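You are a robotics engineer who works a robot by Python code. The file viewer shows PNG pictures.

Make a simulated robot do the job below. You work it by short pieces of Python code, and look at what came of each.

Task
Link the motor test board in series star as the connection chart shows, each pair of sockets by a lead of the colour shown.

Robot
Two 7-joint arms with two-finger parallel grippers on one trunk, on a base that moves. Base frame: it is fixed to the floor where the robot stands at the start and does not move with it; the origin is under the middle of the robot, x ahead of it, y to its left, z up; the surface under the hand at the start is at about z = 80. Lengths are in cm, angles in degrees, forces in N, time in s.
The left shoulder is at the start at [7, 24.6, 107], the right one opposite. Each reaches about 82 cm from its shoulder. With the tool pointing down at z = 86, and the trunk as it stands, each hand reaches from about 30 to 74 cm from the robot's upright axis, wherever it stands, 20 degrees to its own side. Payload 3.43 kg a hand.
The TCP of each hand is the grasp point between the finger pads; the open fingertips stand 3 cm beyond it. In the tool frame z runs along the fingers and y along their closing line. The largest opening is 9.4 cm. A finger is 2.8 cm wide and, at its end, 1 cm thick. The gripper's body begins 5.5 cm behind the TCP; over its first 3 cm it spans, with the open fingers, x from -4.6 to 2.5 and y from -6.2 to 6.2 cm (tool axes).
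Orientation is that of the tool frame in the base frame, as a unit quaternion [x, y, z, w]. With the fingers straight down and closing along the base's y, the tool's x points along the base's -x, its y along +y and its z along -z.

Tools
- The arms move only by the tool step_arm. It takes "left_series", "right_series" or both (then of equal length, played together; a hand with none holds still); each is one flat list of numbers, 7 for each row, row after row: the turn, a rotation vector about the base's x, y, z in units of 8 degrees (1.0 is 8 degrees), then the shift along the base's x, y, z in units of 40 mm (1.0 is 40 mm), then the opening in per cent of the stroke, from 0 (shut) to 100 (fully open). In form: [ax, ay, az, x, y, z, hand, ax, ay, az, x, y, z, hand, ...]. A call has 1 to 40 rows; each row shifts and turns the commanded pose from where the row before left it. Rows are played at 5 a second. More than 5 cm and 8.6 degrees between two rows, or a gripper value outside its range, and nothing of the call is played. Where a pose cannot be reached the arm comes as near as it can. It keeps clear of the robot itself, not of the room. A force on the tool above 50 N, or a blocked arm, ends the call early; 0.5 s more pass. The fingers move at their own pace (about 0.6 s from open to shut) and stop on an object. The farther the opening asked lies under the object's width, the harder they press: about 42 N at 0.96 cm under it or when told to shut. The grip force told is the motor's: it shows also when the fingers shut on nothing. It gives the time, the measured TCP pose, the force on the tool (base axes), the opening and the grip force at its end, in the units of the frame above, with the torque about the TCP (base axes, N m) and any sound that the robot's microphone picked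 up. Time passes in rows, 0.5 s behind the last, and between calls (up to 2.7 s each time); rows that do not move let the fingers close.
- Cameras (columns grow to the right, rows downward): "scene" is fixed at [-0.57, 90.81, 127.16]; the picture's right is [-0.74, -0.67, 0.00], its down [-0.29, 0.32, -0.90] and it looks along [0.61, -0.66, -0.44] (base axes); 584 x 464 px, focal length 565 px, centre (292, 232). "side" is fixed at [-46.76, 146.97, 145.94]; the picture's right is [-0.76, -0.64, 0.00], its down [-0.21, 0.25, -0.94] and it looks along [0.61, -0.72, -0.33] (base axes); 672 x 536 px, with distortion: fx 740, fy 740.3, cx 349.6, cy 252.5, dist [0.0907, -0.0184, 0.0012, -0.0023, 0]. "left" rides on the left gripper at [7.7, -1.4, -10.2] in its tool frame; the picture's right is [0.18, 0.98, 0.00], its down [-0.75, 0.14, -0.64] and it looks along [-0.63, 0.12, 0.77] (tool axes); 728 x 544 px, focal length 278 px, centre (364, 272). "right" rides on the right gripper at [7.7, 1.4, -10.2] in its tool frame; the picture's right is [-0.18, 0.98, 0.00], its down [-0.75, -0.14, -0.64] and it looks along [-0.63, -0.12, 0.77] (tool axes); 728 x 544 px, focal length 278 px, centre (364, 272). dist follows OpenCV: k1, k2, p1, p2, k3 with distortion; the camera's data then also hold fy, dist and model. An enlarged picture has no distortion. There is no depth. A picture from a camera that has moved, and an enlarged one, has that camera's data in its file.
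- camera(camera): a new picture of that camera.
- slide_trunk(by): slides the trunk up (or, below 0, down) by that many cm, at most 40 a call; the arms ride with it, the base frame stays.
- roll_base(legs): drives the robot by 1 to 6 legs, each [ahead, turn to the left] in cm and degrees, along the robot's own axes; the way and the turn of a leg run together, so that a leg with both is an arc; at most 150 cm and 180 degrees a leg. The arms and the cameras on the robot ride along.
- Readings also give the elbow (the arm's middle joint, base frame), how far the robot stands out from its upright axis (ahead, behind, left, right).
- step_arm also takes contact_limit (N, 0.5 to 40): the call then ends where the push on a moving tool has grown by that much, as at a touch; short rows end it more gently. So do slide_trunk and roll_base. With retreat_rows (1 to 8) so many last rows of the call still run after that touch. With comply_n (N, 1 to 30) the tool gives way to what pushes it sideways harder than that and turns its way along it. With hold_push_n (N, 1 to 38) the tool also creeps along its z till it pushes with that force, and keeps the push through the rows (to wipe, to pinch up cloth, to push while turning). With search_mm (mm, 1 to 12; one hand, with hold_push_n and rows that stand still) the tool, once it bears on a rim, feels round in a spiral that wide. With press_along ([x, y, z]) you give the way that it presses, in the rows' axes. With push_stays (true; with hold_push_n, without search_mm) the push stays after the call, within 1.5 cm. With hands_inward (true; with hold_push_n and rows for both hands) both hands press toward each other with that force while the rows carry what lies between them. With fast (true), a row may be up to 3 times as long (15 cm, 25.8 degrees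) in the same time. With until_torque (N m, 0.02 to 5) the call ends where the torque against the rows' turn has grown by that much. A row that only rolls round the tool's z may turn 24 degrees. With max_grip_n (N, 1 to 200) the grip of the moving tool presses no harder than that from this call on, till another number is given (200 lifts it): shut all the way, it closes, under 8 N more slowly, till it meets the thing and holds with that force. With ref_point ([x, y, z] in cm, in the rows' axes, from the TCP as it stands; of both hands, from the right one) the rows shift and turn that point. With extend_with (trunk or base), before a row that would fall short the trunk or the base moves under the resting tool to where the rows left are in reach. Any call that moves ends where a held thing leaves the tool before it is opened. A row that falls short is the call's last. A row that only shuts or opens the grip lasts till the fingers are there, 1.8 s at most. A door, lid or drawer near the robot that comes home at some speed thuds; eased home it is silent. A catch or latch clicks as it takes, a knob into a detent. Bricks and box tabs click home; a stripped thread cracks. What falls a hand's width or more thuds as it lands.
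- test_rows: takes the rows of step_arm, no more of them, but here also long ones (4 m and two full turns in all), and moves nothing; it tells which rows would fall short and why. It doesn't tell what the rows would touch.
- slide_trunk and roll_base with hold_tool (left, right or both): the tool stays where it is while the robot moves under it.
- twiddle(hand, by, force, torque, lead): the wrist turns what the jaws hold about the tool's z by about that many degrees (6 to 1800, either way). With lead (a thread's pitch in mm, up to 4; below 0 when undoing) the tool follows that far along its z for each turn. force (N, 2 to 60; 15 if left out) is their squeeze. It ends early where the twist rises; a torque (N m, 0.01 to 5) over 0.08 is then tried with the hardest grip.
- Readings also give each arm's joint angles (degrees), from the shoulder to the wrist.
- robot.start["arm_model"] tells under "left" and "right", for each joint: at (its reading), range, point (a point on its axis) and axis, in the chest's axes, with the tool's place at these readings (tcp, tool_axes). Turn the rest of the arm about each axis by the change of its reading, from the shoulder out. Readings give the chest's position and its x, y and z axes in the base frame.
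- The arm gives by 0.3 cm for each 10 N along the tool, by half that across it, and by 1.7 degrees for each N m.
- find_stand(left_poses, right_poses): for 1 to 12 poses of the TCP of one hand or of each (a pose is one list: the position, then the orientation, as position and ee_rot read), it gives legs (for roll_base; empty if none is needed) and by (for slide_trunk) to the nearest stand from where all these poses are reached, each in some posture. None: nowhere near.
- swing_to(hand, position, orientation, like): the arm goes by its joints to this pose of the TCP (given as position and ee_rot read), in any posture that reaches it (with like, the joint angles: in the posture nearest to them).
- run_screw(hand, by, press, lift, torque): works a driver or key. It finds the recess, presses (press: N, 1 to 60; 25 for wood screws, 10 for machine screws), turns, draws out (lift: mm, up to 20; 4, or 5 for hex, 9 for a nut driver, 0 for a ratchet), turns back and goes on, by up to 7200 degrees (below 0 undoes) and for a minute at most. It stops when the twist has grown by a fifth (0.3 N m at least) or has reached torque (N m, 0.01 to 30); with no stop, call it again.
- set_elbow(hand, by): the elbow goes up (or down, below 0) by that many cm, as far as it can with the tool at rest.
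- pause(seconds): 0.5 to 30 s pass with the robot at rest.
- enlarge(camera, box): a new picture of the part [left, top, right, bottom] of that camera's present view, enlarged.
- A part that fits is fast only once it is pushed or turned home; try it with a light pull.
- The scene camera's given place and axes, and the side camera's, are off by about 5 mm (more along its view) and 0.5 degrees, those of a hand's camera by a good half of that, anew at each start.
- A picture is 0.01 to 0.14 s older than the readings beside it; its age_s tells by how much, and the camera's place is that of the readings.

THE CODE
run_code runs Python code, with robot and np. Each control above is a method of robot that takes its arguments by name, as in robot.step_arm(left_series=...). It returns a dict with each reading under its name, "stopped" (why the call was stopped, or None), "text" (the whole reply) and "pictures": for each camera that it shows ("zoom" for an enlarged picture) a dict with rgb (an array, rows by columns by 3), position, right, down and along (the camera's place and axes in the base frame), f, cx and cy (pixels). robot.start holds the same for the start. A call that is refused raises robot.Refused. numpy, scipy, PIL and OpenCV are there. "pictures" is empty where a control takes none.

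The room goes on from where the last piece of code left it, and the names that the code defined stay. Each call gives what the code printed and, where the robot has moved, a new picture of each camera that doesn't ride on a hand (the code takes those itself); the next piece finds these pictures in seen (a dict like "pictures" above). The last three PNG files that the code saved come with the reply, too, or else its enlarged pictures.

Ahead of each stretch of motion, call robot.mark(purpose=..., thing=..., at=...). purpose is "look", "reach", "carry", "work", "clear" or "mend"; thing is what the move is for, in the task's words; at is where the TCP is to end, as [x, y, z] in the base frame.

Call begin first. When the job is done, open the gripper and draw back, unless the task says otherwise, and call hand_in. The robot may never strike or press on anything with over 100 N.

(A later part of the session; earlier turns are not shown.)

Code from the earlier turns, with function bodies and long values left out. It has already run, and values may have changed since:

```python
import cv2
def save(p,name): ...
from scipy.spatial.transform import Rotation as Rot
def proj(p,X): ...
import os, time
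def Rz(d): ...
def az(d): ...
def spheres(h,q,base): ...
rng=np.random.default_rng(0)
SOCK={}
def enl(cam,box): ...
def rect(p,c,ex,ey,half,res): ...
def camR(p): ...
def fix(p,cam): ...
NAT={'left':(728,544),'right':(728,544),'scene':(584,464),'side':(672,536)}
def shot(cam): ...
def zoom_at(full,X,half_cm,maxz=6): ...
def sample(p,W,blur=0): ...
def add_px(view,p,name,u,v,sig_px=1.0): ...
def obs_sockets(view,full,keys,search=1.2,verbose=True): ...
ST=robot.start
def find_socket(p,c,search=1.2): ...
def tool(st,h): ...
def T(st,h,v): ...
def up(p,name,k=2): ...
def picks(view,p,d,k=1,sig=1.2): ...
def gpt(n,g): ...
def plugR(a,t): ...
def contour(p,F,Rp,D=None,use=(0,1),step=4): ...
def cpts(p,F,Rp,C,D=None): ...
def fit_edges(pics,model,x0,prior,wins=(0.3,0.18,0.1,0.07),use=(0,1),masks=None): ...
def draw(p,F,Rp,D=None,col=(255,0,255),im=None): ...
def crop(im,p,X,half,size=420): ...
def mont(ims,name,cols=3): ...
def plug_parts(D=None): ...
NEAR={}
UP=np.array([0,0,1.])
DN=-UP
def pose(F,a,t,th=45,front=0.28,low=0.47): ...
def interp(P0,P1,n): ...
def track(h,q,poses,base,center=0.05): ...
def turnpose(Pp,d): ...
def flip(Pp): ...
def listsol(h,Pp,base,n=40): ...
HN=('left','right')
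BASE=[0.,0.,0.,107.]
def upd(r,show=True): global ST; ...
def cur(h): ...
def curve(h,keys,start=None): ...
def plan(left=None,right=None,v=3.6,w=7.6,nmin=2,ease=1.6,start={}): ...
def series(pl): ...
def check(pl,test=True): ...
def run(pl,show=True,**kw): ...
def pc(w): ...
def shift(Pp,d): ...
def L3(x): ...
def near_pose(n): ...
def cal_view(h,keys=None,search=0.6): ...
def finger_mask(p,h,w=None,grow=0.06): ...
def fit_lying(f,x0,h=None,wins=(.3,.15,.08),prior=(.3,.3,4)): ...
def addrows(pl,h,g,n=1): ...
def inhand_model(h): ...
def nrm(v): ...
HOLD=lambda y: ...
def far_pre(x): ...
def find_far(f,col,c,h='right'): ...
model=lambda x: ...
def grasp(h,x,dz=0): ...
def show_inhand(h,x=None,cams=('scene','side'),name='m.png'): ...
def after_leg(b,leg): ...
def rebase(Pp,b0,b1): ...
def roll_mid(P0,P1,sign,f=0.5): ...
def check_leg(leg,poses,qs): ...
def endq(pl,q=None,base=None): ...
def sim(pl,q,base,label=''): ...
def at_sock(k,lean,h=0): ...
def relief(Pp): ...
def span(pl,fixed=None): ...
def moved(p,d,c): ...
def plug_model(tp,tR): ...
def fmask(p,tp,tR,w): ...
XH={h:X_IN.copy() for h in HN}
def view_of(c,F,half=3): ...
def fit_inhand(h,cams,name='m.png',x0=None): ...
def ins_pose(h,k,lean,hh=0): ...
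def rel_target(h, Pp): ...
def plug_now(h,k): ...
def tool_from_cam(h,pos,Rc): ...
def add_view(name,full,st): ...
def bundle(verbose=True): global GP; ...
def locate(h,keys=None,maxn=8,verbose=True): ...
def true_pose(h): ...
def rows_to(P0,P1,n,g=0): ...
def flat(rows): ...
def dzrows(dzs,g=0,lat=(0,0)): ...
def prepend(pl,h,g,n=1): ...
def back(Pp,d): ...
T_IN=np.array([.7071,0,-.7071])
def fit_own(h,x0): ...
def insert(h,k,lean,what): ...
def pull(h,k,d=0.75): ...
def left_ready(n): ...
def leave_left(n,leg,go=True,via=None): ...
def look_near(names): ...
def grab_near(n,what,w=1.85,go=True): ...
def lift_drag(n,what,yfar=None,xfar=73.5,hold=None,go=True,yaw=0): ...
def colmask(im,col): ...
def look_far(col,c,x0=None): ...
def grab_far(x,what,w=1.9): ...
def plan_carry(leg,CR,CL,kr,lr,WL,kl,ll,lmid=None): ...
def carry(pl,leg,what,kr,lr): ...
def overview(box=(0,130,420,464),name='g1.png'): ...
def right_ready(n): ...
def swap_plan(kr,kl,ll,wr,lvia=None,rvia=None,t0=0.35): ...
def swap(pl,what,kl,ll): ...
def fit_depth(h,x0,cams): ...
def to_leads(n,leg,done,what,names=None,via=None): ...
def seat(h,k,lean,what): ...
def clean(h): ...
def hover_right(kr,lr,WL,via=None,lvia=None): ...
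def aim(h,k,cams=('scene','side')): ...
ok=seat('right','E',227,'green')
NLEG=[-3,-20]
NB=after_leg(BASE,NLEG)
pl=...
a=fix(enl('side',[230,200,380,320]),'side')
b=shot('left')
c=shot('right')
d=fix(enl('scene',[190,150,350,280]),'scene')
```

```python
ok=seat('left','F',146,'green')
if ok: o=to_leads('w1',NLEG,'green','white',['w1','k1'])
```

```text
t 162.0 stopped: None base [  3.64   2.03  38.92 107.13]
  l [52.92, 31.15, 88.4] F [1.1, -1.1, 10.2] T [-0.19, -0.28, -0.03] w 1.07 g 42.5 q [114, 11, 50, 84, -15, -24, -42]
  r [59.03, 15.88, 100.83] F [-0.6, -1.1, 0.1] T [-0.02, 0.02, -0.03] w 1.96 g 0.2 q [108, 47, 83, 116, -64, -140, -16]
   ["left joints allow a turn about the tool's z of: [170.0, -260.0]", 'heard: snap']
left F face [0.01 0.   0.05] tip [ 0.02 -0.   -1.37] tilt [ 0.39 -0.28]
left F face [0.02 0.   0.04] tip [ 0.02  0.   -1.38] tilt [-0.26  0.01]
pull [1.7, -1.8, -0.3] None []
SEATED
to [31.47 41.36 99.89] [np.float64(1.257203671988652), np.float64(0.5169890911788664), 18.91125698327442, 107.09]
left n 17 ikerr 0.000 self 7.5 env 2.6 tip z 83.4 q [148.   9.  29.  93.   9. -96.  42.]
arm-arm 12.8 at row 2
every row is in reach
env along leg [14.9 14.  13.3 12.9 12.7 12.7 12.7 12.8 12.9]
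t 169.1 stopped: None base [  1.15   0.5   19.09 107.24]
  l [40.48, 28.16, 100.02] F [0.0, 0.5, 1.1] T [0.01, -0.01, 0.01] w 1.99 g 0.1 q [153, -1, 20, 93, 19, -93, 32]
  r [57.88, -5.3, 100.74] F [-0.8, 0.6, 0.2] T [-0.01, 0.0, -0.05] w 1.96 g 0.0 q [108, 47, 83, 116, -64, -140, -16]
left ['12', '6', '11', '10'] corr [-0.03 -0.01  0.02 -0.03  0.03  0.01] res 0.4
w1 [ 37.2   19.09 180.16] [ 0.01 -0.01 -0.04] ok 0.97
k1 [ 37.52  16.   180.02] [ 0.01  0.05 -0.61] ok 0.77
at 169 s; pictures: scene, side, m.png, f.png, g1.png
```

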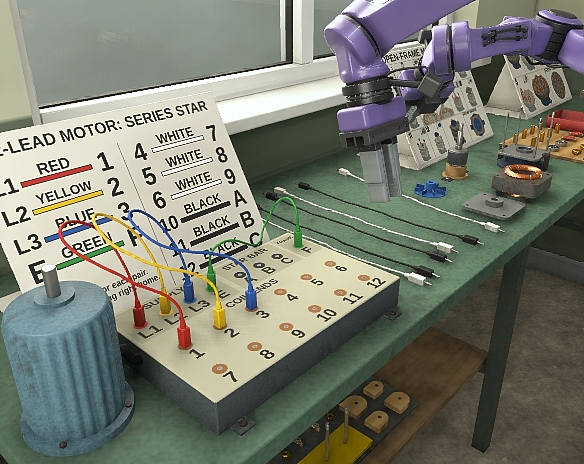

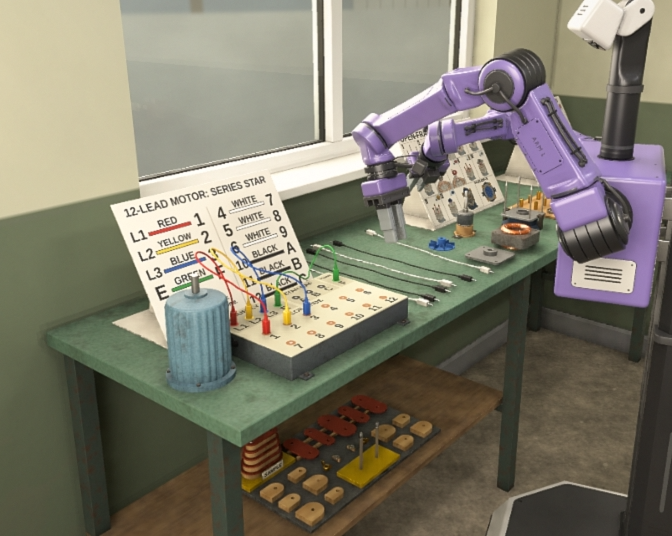

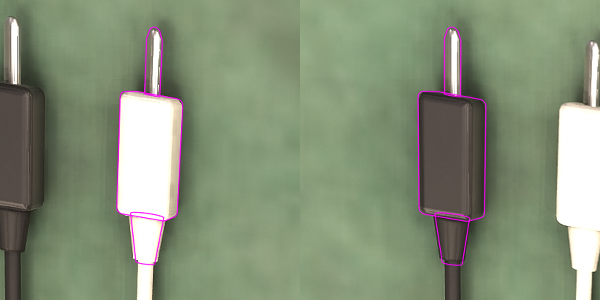

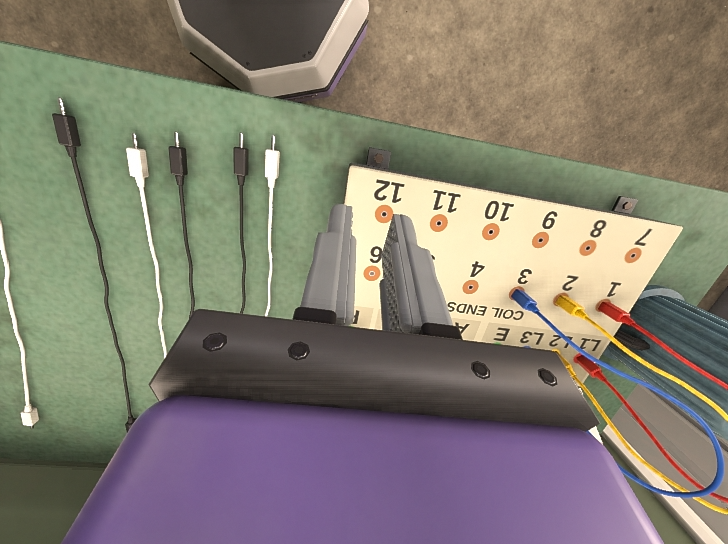

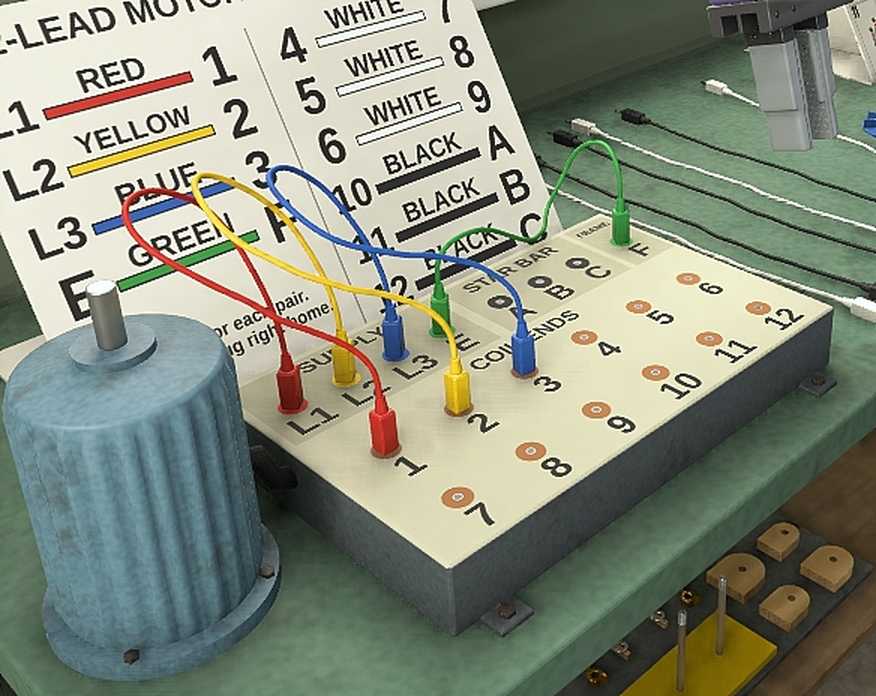

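```python
NEAR.update(o)
from scipy.optimize import minimize
NS=12;LC=36.6;SL=LC/NS
def qmul(a,b):
    return np.concatenate([a[...,3:]*b[...,:3]+b[...,3:]*a[...,:3]+np.cross(a[...,:3],b[...,:3]),a[...,3:]*b[...,3:]-(a[...,:3]*b[...,:3]).sum(-1,keepdims=True)],-1)
def qexp(v): n=np.linalg.norm(v,axis=-1,keepdims=True)+1e-12;return np.concatenate([v/n*np.sin(n/2),np.cos(n/2)],-1)
def rod_pts(Q,p0):
    x,y,z,w=np.moveaxis(Q,-1,0);d=np.stack([1-2*(y*y+z*z),2*(x*y+z*w),2*(x*z-y*w)],-1)
    return p0+np.concatenate([np.zeros_like(d[...,:1,:]),np.cumsum(d*SL,-2)],-2)
def rod_ends(Fl,Rl,Fr,Rr):
    return Fl-3.76*Rl[:,0],Rot.from_matrix(Rl@np.diag([-1,-1,1.])).as_quat(),Fr-3.76*Rr[:,0],Rot.from_matrix(Rr).as_quat()
def rod_E(Q,ends,ell,gj,floor):
    p0,q0,p1,q1=ends;B=Q.shape[:-2];A=np.concatenate([np.broadcast_to(q0,B+(1,4)),Q,np.broadcast_to(q1,B+(1,4))],-2)
    D=qmul(A[...,:-1,:]*[-1,-1,-1,1],A[...,1:,:]);D=D*np.sign(D[...,3:]);n=np.linalg.norm(D[...,:3],axis=-1,keepdims=True)+1e-12;v=D[...,:3]/n*2*np.arctan2(n,D[...,3:])
    wj=np.r_[2,np.ones(NS-1),2]/SL;X=rod_pts(Q,p0);zm=(X[...,1:,2]+X[...,:-1,2])/2
    return .5*((v**2*[gj,1,1]).sum(-1)*wj).sum(-1)+SL*(zm-85).sum(-1)/ell**3+0.5*((X[...,-1,:]-p1)**2).sum(-1)+0.5*(np.minimum(X[...,2]-floor(X),0)**2).sum(-1)
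def floor(X): return np.where((X[...,0]>37.3)&(X[...,0]<60)&(X[...,1]>27)&(X[...,1]<63)&(X[...,2]>83),85.2,np.maximum(80.2,np.where(X[...,1]>27,80+(X[...,0]-64)*1.5,0)))
def rod_solve(Q,ends,ell,gj=1,it=150):
    I=np.vstack([np.zeros(3*NS),1e-5*np.eye(3*NS)])
    def fg(x):
        E=rod_E(qmul(qexp((x+I).reshape(-1,NS,3)),Q),ends,ell,gj,floor);return E[0],(E[1:]-E[0])/1e-5
    x=minimize(fg,rng.normal(0,0.003,3*NS),jac=True,method='BFGS',options=dict(maxiter=it,gtol=3e-4)).x
    return qmul(qexp(x.reshape(NS,3)),Q)
def arch0(ends,tw):
    p0,q0,p1,q1=ends;d=p1-p0;a=np.degrees(np.arctan2(d[1],d[0]));R0=Rot.from_quat(q0);u=(np.arange(NS)+.5)/NS
    return (Rot.from_rotvec(np.outer(u*np.pi,az(a+90)))*R0*Rot.from_rotvec(np.outer(u*np.radians(tw),[1,0,0]))).as_quat()
def PF(F,lean,tilt=None):
    Rp=plugR(DN,az(lean))
    if tilt is not None: Rp=Rot.from_rotvec(np.cross(UP,az(tilt[1]))*np.radians(tilt[0])).as_matrix()@Rp
    return np.array(F,float),Rp
def rod_path(keys,lr,ell,gj,n=5):
    # keys: list of (left F, left lean, tilt, right F)
    k=keys[0];e=rod_ends(*PF(k[0],k[1],k[2]),*PF(k[3],lr));best=None
    for tw in(-150,150):
        Q=arch0(e,tw);err=(Rot.from_quat(Q[-1]).inv()*Rot.from_quat(e[3])).magnitude()
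        if best is None or err<best[0]: best=(err,Q)
    Q=rod_solve(best[1],e,ell,gj,400);out=[rod_pts(Q,e[0])]
    for a,b in zip(keys[:-1],keys[1:]):
        A,B=PF(*a[:3]),PF(*b[:3])
        for u,(F,Rp) in zip(np.arange(1,n+1)/n,interp(A,B,n)):
            e=rod_ends(F,Rp,*PF(np.array(a[3])*(1-u)+np.array(b[3])*u,lr));Q=rod_solve(Q,e,ell,gj)
        out.append(rod_pts(Q,e[0]))
    return out
from scipy.interpolate import CubicSpline
def drawrod(im,p,X,col):
    u=proj(p,CubicSpline(np.arange(len(X)),X)(np.linspace(0,len(X)-1,80)));cv2.polylines(im,[np.round(u*16).astype(np.int32)],False,col,1,cv2.LINE_AA,4)
zs=fix(enl('scene',[20,150,340,400]),'scene');ims=[];t0=time.time();H2=np.array([0,0,2.4])
for ell in (6,7,8.5):
    im=zs['rgb'].copy()
    for kl,ll,kr,lr,wl in (('1',180,'L1',220,[35,63,91]),('3',168,'L3',220,[34.5,53,91]),('F',146,'E',227,[34,46,92])):
        ks=[(wl,ll,None,SOCK[kr]+H2),(wl,ll,None,SOCK[kr])]+([([44,36,92.5],149,None,SOCK[kr])] if kl=='F' else [])+[(SOCK[kl]+H2*2,ll,None,SOCK[kr]),(SOCK[kl],ll,None,SOCK[kr])]
        X=rod_path(ks,lr,ell,1.0,3)[-1];drawrod(im,zs,X,(255,0,255));print(ell,kl,X[[3,6,9]].round(0).tolist())
    ims.append(im)
mont(ims,'m.png');print(time.time()-t0)
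```

```text
6 1 [[50.0, 66.0, 87.0], [56.0, 67.0, 81.0], [60.0, 65.0, 88.0]]
6 3 [[48.0, 55.0, 89.0], [53.0, 61.0, 85.0], [59.0, 58.0, 90.0]]
6 F [[61.0, 27.0, 89.0], [60.0, 33.0, 84.0], [57.0, 41.0, 89.0]]
7 1 [[42.0, 53.0, 90.0], [47.0, 49.0, 85.0], [53.0, 53.0, 90.0]]
7 3 [[48.0, 55.0, 89.0], [53.0, 61.0, 85.0], [59.0, 58.0, 91.0]]
7 F [[62.0, 28.0, 89.0], [60.0, 34.0, 84.0], [56.0, 41.0, 89.0]]
8.5 1 [[44.0, 55.0, 95.0], [48.0, 48.0, 95.0], [54.0, 53.0, 94.0]]
8.5 3 [[45.0, 42.0, 95.0], [51.0, 37.0, 94.0], [55.0, 45.0, 93.0]]
8.5 F [[62.0, 28.0, 92.0], [62.0, 34.0, 88.0], [57.0, 41.0, 91.0]]
5.457674980163574
at 169 s; pictures: m.png
```

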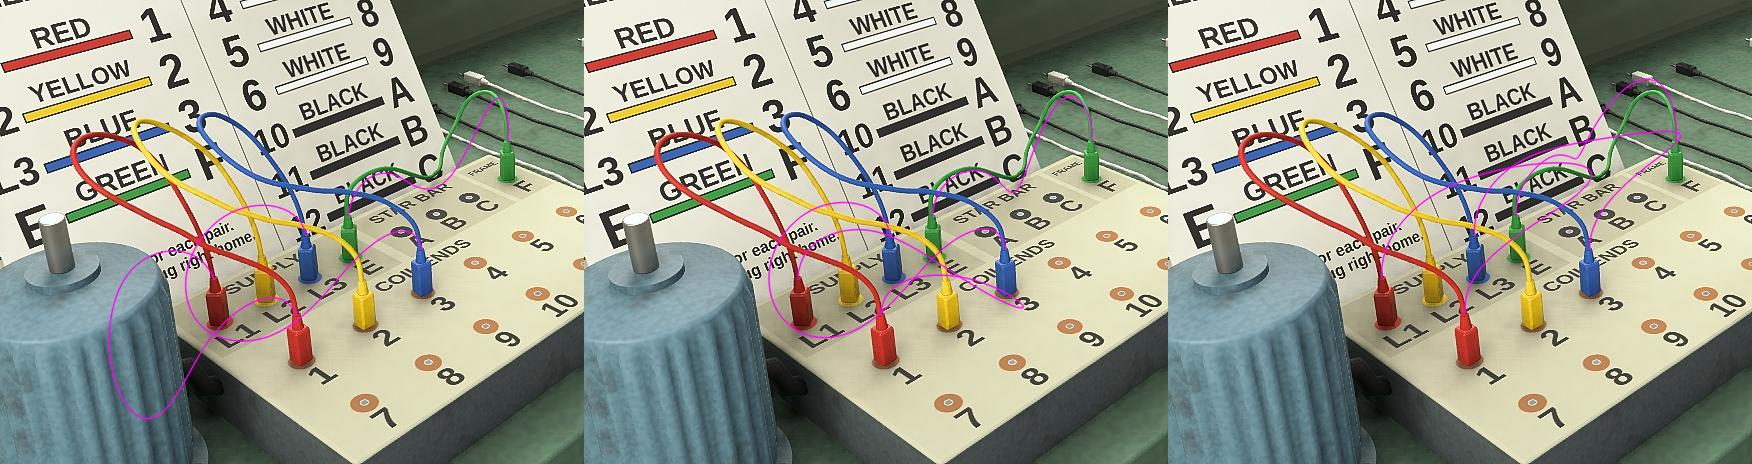

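```python
ims=[]
for ell,gj in ((9,1),(9.7,1),(10.5,1),(9,0.3),(9.7,0.3),(9.7,2)):
    im=zs['rgb'].copy();s=''
    for kl,ll,kr,lr,wl in (('1',180,'L1',220,[35,63,91]),('3',168,'L3',220,[34.5,53,91]),('F',146,'E',227,[34,46,92])):
        ks=[(wl,ll,None,SOCK[kr]+H2),(wl,ll,None,SOCK[kr])]+([([44,36,92.5],149,None,SOCK[kr])] if kl=='F' else [])+[(SOCK[kl]+H2*2,ll,None,SOCK[kr]),(SOCK[kl],ll,None,SOCK[kr])]
        X=rod_path(ks,lr,ell,gj,3)[-1];drawrod(im,zs,X,(255,0,255));s+=' %s %s'%(kl,X[6].round(0).tolist())
    ims.append(im[:340]);print(ell,gj,s)
mont(ims,'m.png')
```

```text
9 1  1 [49.0, 51.0, 101.0] 3 [52.0, 39.0, 98.0] F [63.0, 34.0, 89.0]
9.7 1  1 [51.0, 60.0, 104.0] 3 [51.0, 50.0, 104.0] F [64.0, 35.0, 93.0]
10.5 1  1 [51.0, 60.0, 104.0] 3 [51.0, 50.0, 104.0] F [60.0, 37.0, 101.0]
9 0.3  1 [51.0, 56.0, 104.0] 3 [52.0, 47.0, 104.0] F [55.0, 39.0, 102.0]
9.7 0.3  1 [51.0, 60.0, 104.0] 3 [51.0, 50.0, 104.0] F [55.0, 39.0, 102.0]
9.7 2  1 [50.0, 56.0, 104.0] 3 [49.0, 39.0, 98.0] F [59.0, 34.0, 87.0]
at 169 s; pictures: m.png
```

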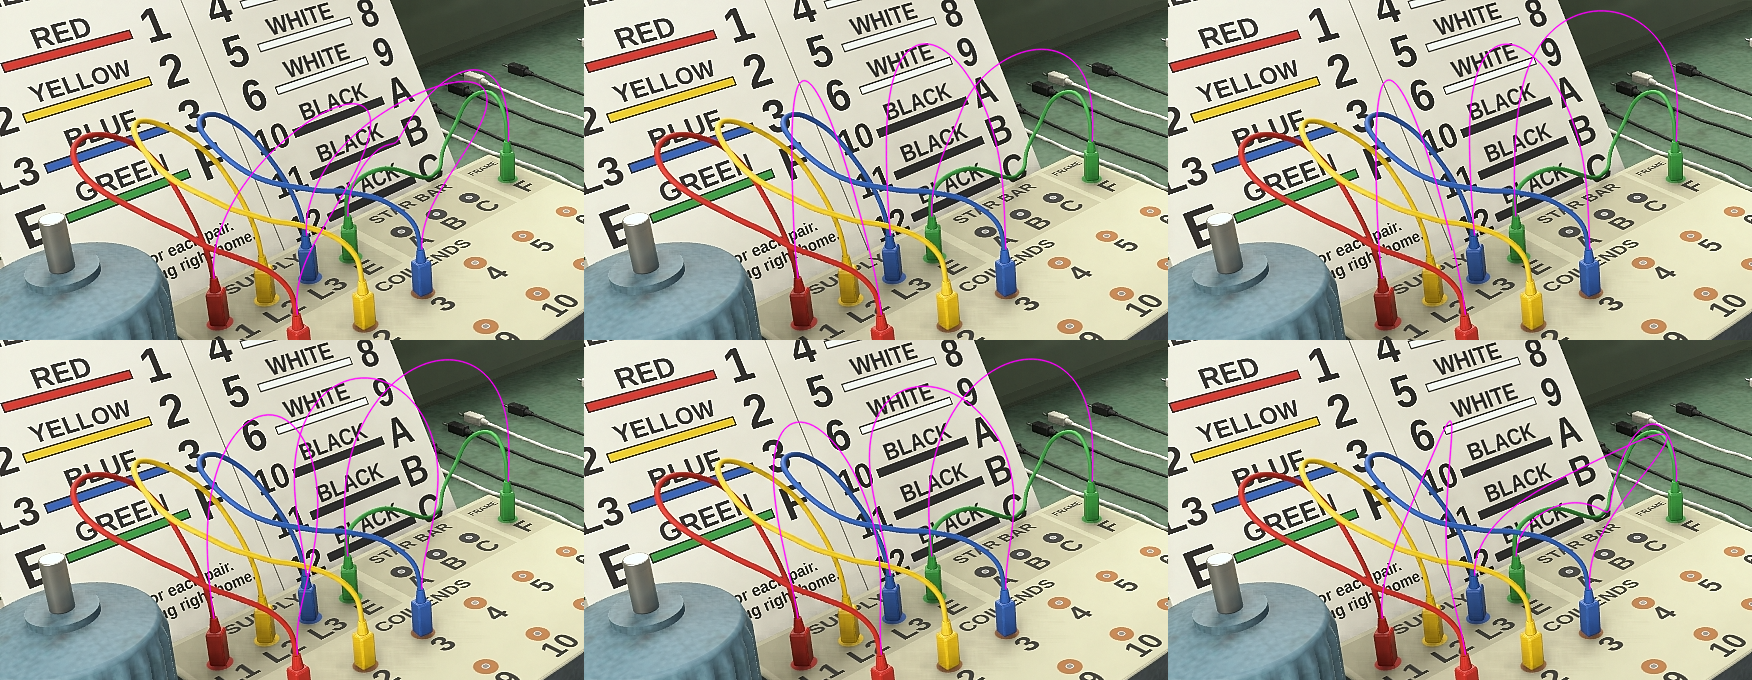

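```python
for ell in (8.5,9.2,9.7):
  for tl in (0,15,30):
    s=''
    for kl,ll,kr,lr,wl,ta in (('7',172,'4',235,[36,59,93],21),('10',165,'A',235,[34,45,92],95)):
        T_=(tl,ta);ks=[(wl,ll,T_,SOCK[kr]+H2*3),(wl,ll,T_,SOCK[kr]),(SOCK[kl]+H2*2,ll,(tl/2,ta),SOCK[kr]),(SOCK[kl],ll,None,SOCK[kr])]
        Xs=rod_path(ks,lr,ell,1.0,3);s+=' | %s-%s wait %s end %s'%(kl,kr,Xs[1][6].round(0).tolist(),Xs[-1][6].round(0).tolist())
    print(ell,tl,s)
```

```text
8.5 0  | 7-4 wait [41.0, 47.0, 104.0] end [39.0, 48.0, 101.0] | 10-A wait [45.0, 36.0, 101.0] end [46.0, 32.0, 97.0]
8.5 15  | 7-4 wait [50.0, 53.0, 101.0] end [49.0, 53.0, 101.0] | 10-A wait [48.0, 50.0, 101.0] end [50.0, 53.0, 97.0]
8.5 30  | 7-4 wait [52.0, 54.0, 98.0] end [49.0, 53.0, 101.0] | 10-A wait [48.0, 53.0, 98.0] end [50.0, 53.0, 97.0]
9.2 0  | 7-4 wait [43.0, 48.0, 104.0] end [44.0, 51.0, 102.0] | 10-A wait [46.0, 40.0, 103.0] end [48.0, 43.0, 103.0]
9.2 15  | 7-4 wait [48.0, 51.0, 103.0] end [44.0, 50.0, 102.0] | 10-A wait [47.0, 47.0, 103.0] end [48.0, 43.0, 103.0]
9.2 30  | 7-4 wait [51.0, 53.0, 101.0] end [44.0, 50.0, 102.0] | 10-A wait [47.0, 51.0, 101.0] end [48.0, 43.0, 103.0]
9.7 0  | 7-4 wait [43.0, 48.0, 104.0] end [44.0, 51.0, 102.0] | 10-A wait [46.0, 41.0, 104.0] end [48.0, 42.0, 103.0]
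9.7 15  | 7-4 wait [47.0, 50.0, 104.0] end [44.0, 50.0, 102.0] | 10-A wait [47.0, 46.0, 104.0] end [48.0, 42.0, 103.0]
9.7 30  | 7-4 wait [50.0, 52.0, 102.0] end [44.0, 50.0, 102.0] | 10-A wait [47.0, 50.0, 102.0] end [48.0, 42.0, 103.0]
at 169 s; pictures: none, as the robot has not moved
```

```python
r=grab_near('w1','white',1.9)
assert 0.95<ST['left_width']<1.2
xf=lift_drag('w1','white',yfar=19.3,xfar=73,hold=pose([33,19.4,88],nrm([-.7,0,-.7]),nrm([-.6,.4,.6])));print(ST['right_elbow'])
```

```text
left n 12 ikerr 0.000 self 4.2 env 3.1 tip z 80.2 q [ 109.   -7.   36.   65.   18. -118.   62.]
arm-arm 11.7 at row 5
every row is in reach
t 172.1 stopped: None base [  1.16   0.67  19.09 107.08]
  l [40.7, 19.12, 83.31] F [-0.7, -0.2, 0.3] T [-0.02, 0.01, -0.01] w 1.06 g 41.9 q [112, -12, 29, 65, 25, -116, 56]
  r [57.84, -5.2, 100.84] F [-0.5, 0.8, 0.3] T [0.0, -0.02, 0.01] w 1.96 g 0.1 q [108, 47, 83, 116, -64, -140, -16]
   ["left joints allow a turn about the tool's z of: [290.0, -60.0]"]
left ['12', '6'] corr [ 0.03  0.12 -0.01 -0.08 -0.04  0.02] res 0.3
left own [ 0.58  0.01  4.31 45.   -0.1 ] ok 0.79 s 0.07 t 0.00
off [ 0.04 -0.01  0.05]
left n 16 ikerr 0.000 self 4.3 env 3.7 tip z 81.1 q [136.  37.  48. 123. -29. -64.  38.]
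right n 16 ikerr 0.000 self 8.3 env 6.9 tip z 85.7 q [ 98.   9.  71.  76. -98. -88. -58.]
arm-arm 7.7 at row 14
every row is in reach
t 175.8 stopped: None base [  1.17   0.64  19.09 107.31]
  l [33.59, 20.58, 92.03] F [-0.7, 0.9, -0.8] T [-0.01, 0.01, 0.05] w 1.06 g 41.8 q [148, 26, 35, 124, -14, -54, 21]
  r [64.1, 19.18, 88.76] F [0.6, 0.2, -0.3] T [-0.01, -0.02, -0.02] w 1.96 g 0.2 q [85, 11, 88, 75, -108, -100, -61]
   ["left joints allow a turn about the tool's z of: [280.0, -200.0]", "right joints allow a turn about the tool's z of: [260.0, -110.0]"]
far [72.97 19.27 -0.49] [72.86 19.21 -0.15] ok 0.83
[44.32, -13.53, 104.81]
at 176 s; pictures: scene, side, m.png
```

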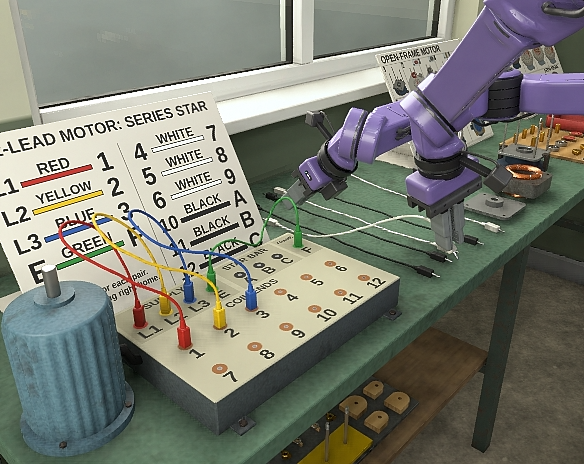

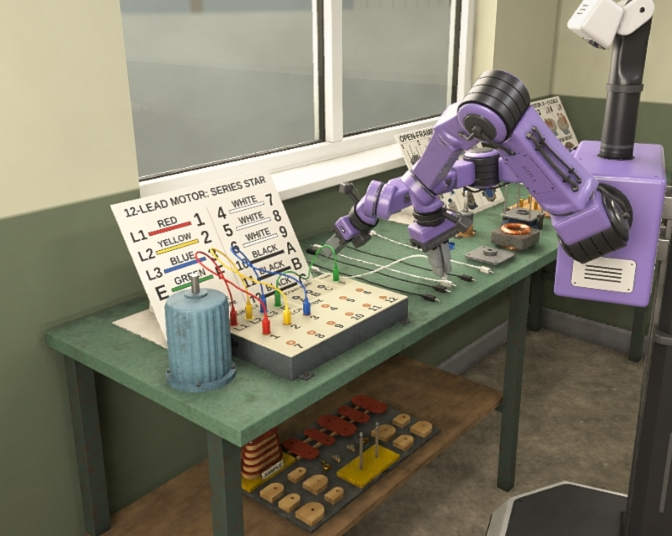

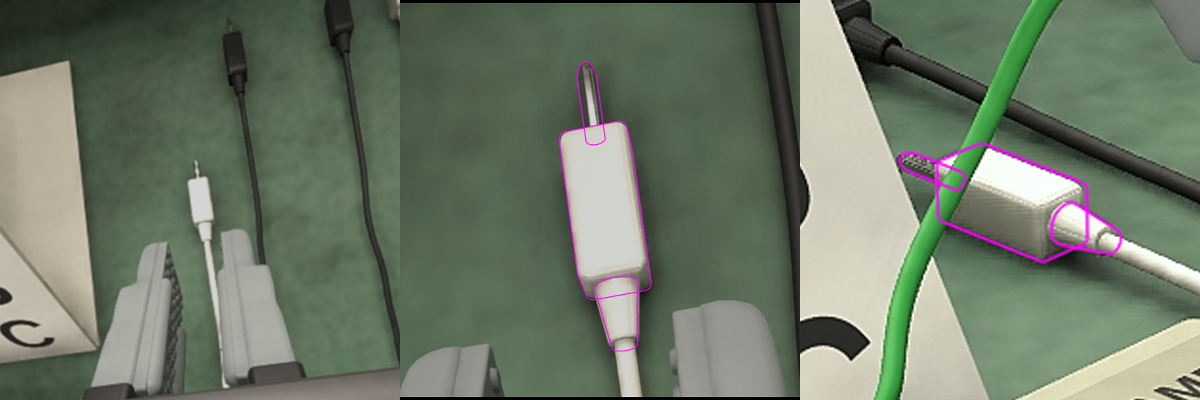

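```python
def tpose(F,lean,tl,ta):
    F,Rp=PF(F,lean,(tl,ta));return pose(F,Rp[:,0],Rp[:,2])
r=grab_far(xf,'white')
LEG=[2,22];CR=pose([46.5,37,96.5],DN,az(232));CL=tpose([33,53,96],162,18,35);WL=tpose([36,58,92],163,20,30)
pl=plan_carry(LEG,CR,CL,'4',235,WL,'7',165)
```

```text
right n 9 ikerr 0.000 self 7.5 env 3.3 tip z 80.2 q [  87.    5.   74.   58. -109.  -79.  -69.]
arm-arm 8.3 at row 0
every row is in reach
t 178.2 stopped: None base [  1.13   0.65  19.09 107.28]
  l [33.6, 20.6, 92.04] F [0.2, 0.3, -0.6] T [0.02, 0.04, 0.0] w 1.06 g 41.8 q [148, 26, 35, 124, -14, -54, 21]
  r [69.65, 19.39, 83.13] F [-0.2, 0.0, -0.2] T [0.0, -0.01, 0.02] w 1.1 g 41.9 q [81, 6, 84, 58, -116, -83, -72]
   ["right joints allow a turn about the tool's z of: [270.0, -100.0]"]
right own [ 0.42 -0.02  4.16 45.   -1.5 ] ok 0.72 s -0.15 t -0.00
off [ 0.15  0.16 -0.12]
stand [  2.8   1.6  41.1 107.3]
now-frame targets [52.56 15.76 99.89] [47.4  38.92 99.72]
left n 22 ikerr 0.000 self 11.3 env 10.8 tip z 87.4 q [121.  55.  61.  91. -23. -75.  -9.]
right n 22 ikerr 0.000 self 7.7 env 3.5 tip z 81.1 q [109.  32.  82. 114. -94. -86. 103.]
arm-arm 9.8 at row 5
every row is in reach
span [35. 30. 26. 24. 21. 19. 19. 21.] max 34.7
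env along leg [14.5 14.4 12.6 11.2 10.1  9.9 10.5 11.8 13.7]
hover l n 5 ikerr 0.000 self 14.6 env 8.4 q [112.  46.  62.  73. -19. -78. -16.] elb [ -5.  53. 114.]
hover r n 5 ikerr 0.000 self 11.1 env 5.0 q [ 100.   24.   75.  103. -109.  -74.  100.] elb [ 51.  -1. 111.]
hover arm-arm 17.3 at row 4
ins r n 3 ikerr 0.000 self 11.0 env 2.6 q [  98.   23.   73.  103. -112.  -72.  102.] elb [ 51.  -1. 110.]
ins arm-arm 17.2 at row 1
left l n 10 ikerr 0.000 self 14.6 env 4.8 q [102.  49.  64.  82. -37. -43. -35.] elb [ -6.  54. 110.]
left r n 10 ikerr 0.000 self 10.9 env 3.3 q [116.  74.  76. 139. -93. -76.  81.] elb [ 50. -26. 111.]
left arm-arm 17.3 at row 0
at 178 s; pictures: scene, side, m.png
```

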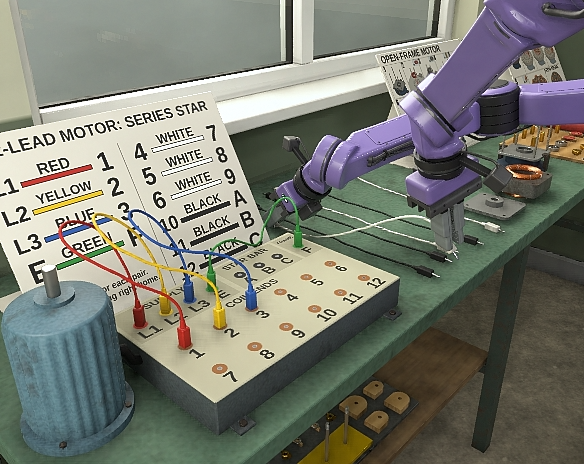

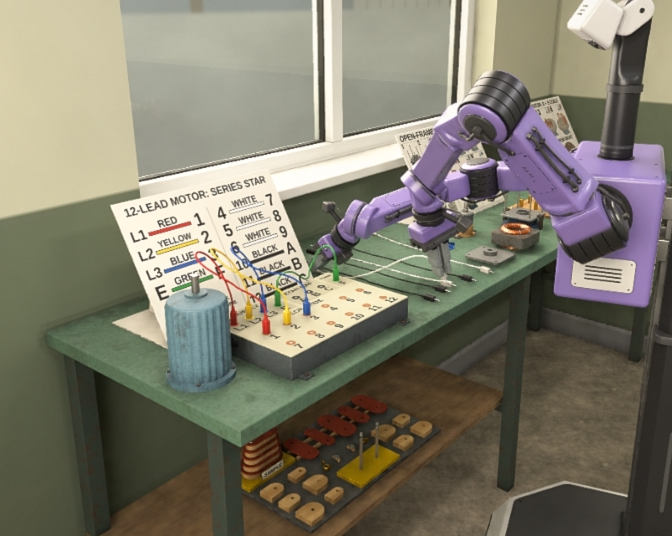

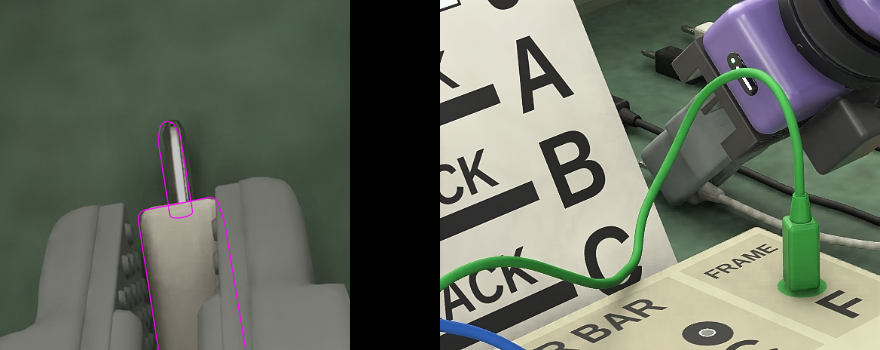

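```python
carry(pl,LEG,'white','4',235)
hover_right('4',235,WL)
aim('right','4');overview();print(ST['right_elbow']);save(shot('left'),'f.png')
```

```text
t 185.0 stopped: None base [  2.9    1.61  41.24 107.17]
  l [31.47, 54.57, 99.71] F [-0.4, -0.5, 0.1] T [0.0, 0.01, 0.02] w 1.06 g 42.4 q [135, 48, 41, 91, -10, -68, -20]
  r [44.68, 34.89, 99.91] F [-0.5, 1.0, -0.3] T [0.0, 0.01, 0.04] w 1.08 g 41.9 q [82, 30, 108, 114, -98, -108, 101]
right ['5', '4', 'C', 'B', 'A'] corr [-0.   -0.03 -0.08  0.03  0.07  0.06] res 0.5
right own [ 0.42 -0.    4.16 45.   -0.41] ok 0.69 s -0.16 t 0.00
left n 6 ikerr 0.000 self 13.8 env 8.4 tip z 90.5 q [121.  41.  46.  73.  -7. -73. -24.]
right n 6 ikerr 0.000 self 11.4 env 4.8 tip z 85.7 q [  82.   26.   94.  103. -113.  -86.   94.]
arm-arm 17.1 at row 3
every row is in reach
span [21. 19.] max 20.6
t 186.9 stopped: None base [  2.87   1.7   41.2  107.24]
  l [34.57, 59.17, 95.83] F [0.4, 0.4, -0.1] T [0.0, -0.03, -0.03] w 1.06 g 42.5 q [123, 40, 44, 74, -6, -72, -25]
  r [45.81, 39.87, 90.6] F [0.6, 0.3, 0.0] T [0.0, 0.0, -0.01] w 1.08 g 41.7 q [74, 25, 102, 103, -116, -92, 92]
   ["left joints allow a turn about the tool's z of: [170.0, -230.0]", "right joints allow a turn about the tool's z of: [110.0, -280.0]"]
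right ['4', '5', '10', '6', '9', 'B', 'A', 'C'] corr [-0.01  0.08 -0.07 -0.07  0.08  0.09] res 0.7
right own [ 0.42 -0.    4.16 45.   -0.49] ok 0.82 s -0.16 t 0.00
   scene dt -0.04 ds 0.01 ok 0.96
   side dt 0.06 ds 0.00 ok 0.89
right 4 face [-0.02 -0.01  2.42] tip [-0.02 -0.01  1.  ] tilt [ 0.35 -0.03]
[50.5, -2.05, 100.29]
at 187 s; pictures: scene, side, m.png, g1.png, f.png
```

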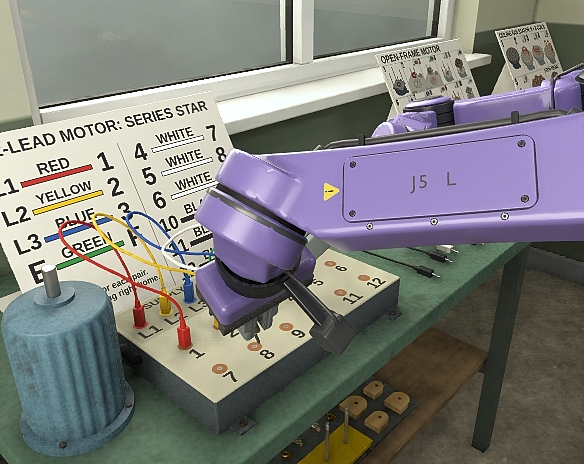

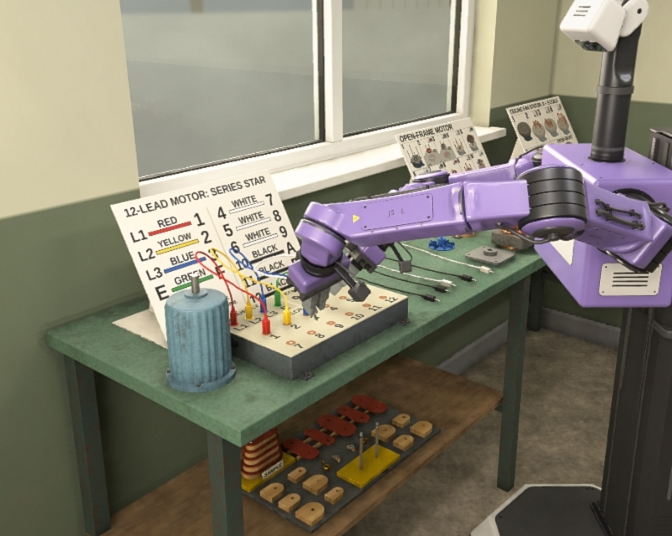

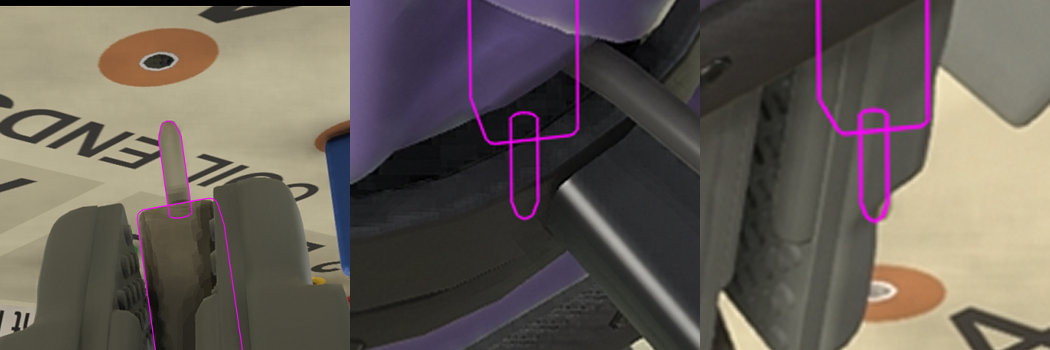

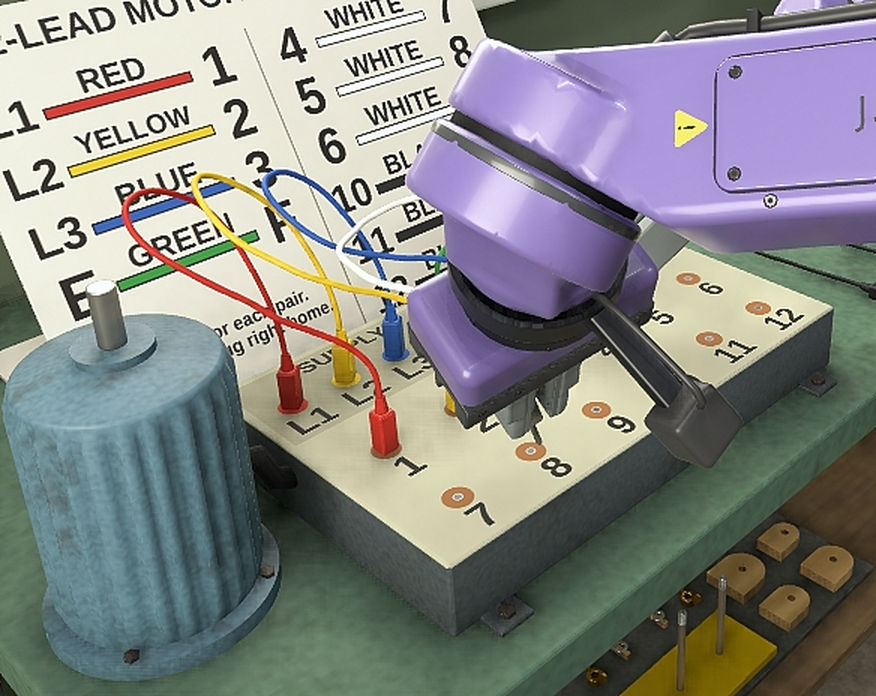

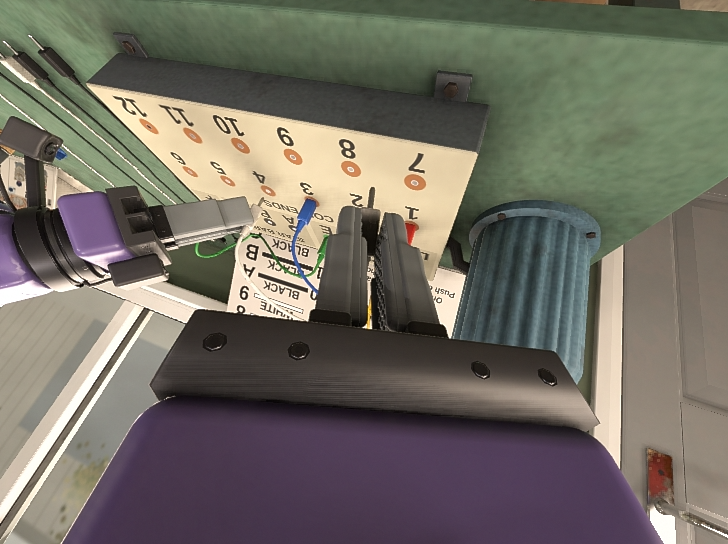

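```python
def visible(c,X,h):
    f=shot(c);o=f['position'];d=X-o;L_=np.linalg.norm(d);d=d/L_;W,H=NAT[c]
    if d@f['along']<0.3: return False
    uv=proj(f,X)
    if not(10<uv[0]<W-10 and 10<uv[1]<H-10): return False
    if c in HN and (finger_mask(f,c)[int(uv[1]),int(uv[0])] or (uv[1]>335 and 120<uv[0]<620)): return False
    for k in HN:
        if k==c: continue
        _,w,r_=spheres(k,np.radians(ST[k+'_joint angles']),BASE);keep=np.ones(len(r_),bool)
        if k==h: keep[7:11]=False
        t=np.clip((w-o)@d,0,L_);dist=np.linalg.norm(w-o-t[:,None]*d,axis=1)-r_*(0.8 if k==h else 1.05)
        if dist[keep].min()<0: return False
    return True
def aim(h,k,cams=None,apply=True):
    locate(h);oh=[x for x in HN if x!=h][0];XH[h],im=fit_own(h,XH[h].copy());tp,tR=true_pose(h);F,Rp,_=plug_model(tp,tR)(XH[h])
    cams=cams or [c for c in(oh,'scene','side') if visible(c,F+Rp[:,0]*0.9,h)]
    if oh in cams: locate(oh)
    out,ims=fit_depth(h,XH[h],cams);good=[d for d,ok in out if ok>0.75]
    if apply and good and np.ptp(good)<0.08 and abs(np.mean(good))<0.2:
        XH[h][:3]+=T_IN*np.mean(good)*(0.85 if len(good)>1 else 0.7);XH[h],im=fit_own(h,XH[h].copy())
    mont([im]+ims,'m.png',4);return plug_now(h,k)
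aim('right','4')
```

```text
right ['4', '5', '10', '6', '9', 'B', 'A', 'C'] corr [-0.01  0.08 -0.07 -0.07  0.08  0.09] res 0.7
right own [ 0.42 -0.    4.16 45.   -0.51] ok 0.81 s -0.15 t 0.00
left ['7', '8', '9', '10', '4', '11', '5', 'A'] corr [ 0.06 -0.02 -0.05 -0.03 -0.04  0.02] res 0.5
   left dt 0.03 ds -0.01 ok 0.76
right own [ 0.43 -0.    4.14 45.   -0.55] ok 0.80 s -0.16 t 0.02
right 4 face [-0.04 -0.03  2.43] tip [-0.03 -0.03  1.01] tilt [ 0.39 -0.06]
at 187 s; pictures: m.png
```

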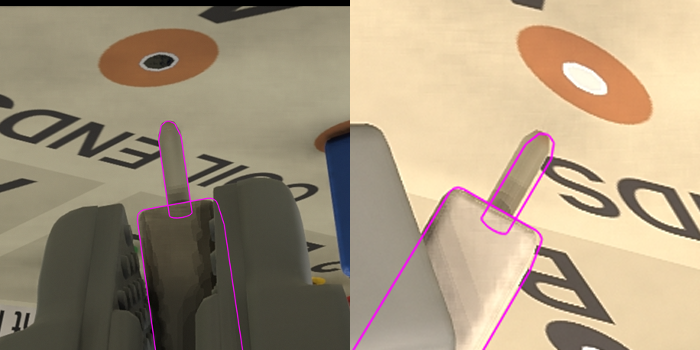

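```python
ok=seat('right','4',235,'white')
NLEG=[-2,-25];NB=after_leg(BASE,NLEG);print(np.round(NB,1))
if ok:
    locate('left',verbose=False);XH['left'],_=fit_own('left',XH['left'])
    wr=rebase(pose([62,-7,98],az(-25),UP),NB,BASE)
    pl=swap_plan('4','7',165,wr,rvia=[51,24,100],lvia=tpose([38.5,58.8,90.5],164,13,30),t0=0.3);swap(pl,'white','7',165);aim('left','7');overview();print(ST['right_elbow'])
```

```text
t 189.8 stopped: None base [  2.86   1.49  41.2  107.21]
  l [34.39, 59.24, 95.7] F [-0.5, 0.2, 0.4] T [0.01, 0.0, -0.01] w 1.06 g 41.6 q [123, 40, 44, 74, -6, -72, -25]
  r [45.79, 39.92, 88.3] F [1.8, 1.7, 9.4] T [0.3, -0.23, -0.05] w 1.08 g 42.2 q [71, 25, 101, 103, -121, -88, 92]
   ["right joints allow a turn about the tool's z of: [110.0, -300.0]", 'heard: snap']
right 4 face [0.03 0.03 0.03] tip [ 0.04  0.05 -1.39] tilt [0.26 0.73]
right 4 face [0.04 0.04 0.03] tip [ 0.03  0.04 -1.39] tilt [-0.25 -0.11]
pull [0.8, 2.0, -2.6] None []
SEATED
[  1.1   0.8  16.2 107.2]
left own [ 0.59  0.01  4.32 45.    0.38] ok 0.90 s 0.08 t 0.00
right to [ 57.94  20.41 100.64]
left n 23 ikerr 0.000 self 13.8 env 4.8 tip z 85.9 q [113.  46.  51.  82. -23. -41. -41.]
right n 23 ikerr 0.000 self 11.2 env 2.4 tip z 83.2 q [ 116.   44.   74.  114.  -73. -122.  -31.]
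arm-arm 17.1 at row 1
every row is in reach
max span 20.5
t 196.1 stopped: None base [  2.8    1.54  41.2  107.3 ]
  l [38.25, 59.51, 90.98] F [-0.2, -0.5, -0.8] T [0.01, 0.02, 0.01] w 1.06 g 42.4 q [116, 44, 46, 82, -18, -40, -44]
  r [57.91, 20.27, 100.93] F [-0.4, -0.6, -0.5] T [0.0, 0.01, -0.04] w 1.94 g 0.1 q [96, 46, 96, 115, -72, -142, -25]
   ["left joints allow a turn about the tool's z of: [150.0, -260.0]", "right joints allow a turn about the tool's z of: [200.0, -150.0]"]
left ['7', '8', '9', '10', '11', '5', 'B', '6'] corr [ 0.01  0.1   0.02 -0.02 -0.06  0.  ] res 0.4
left own [ 0.59  0.01  4.32 45.    0.23] ok 0.87 s 0.08 t 0.00
right ['C', 'B', 'A', '7'] corr [-0.02  0.01  0.07  0.02  0.02 -0.02] res 0.5
   right dt -0.02 ds -0.01 ok 0.78
   scene dt 0.03 ds -0.00 ok 0.71
   side dt 0.01 ds 0.00 ok 0.93
left own [ 0.59  0.01  4.33 45.    0.25] ok 0.87 s 0.08 t -0.00
left 7 face [-0.03  0.02  2.46] tip [-0.03  0.02  1.04] tilt [-0.11 -0.31]
[53.11, -11.75, 109.99]
at 196 s; pictures: scene, side, m.png, g1.png
```

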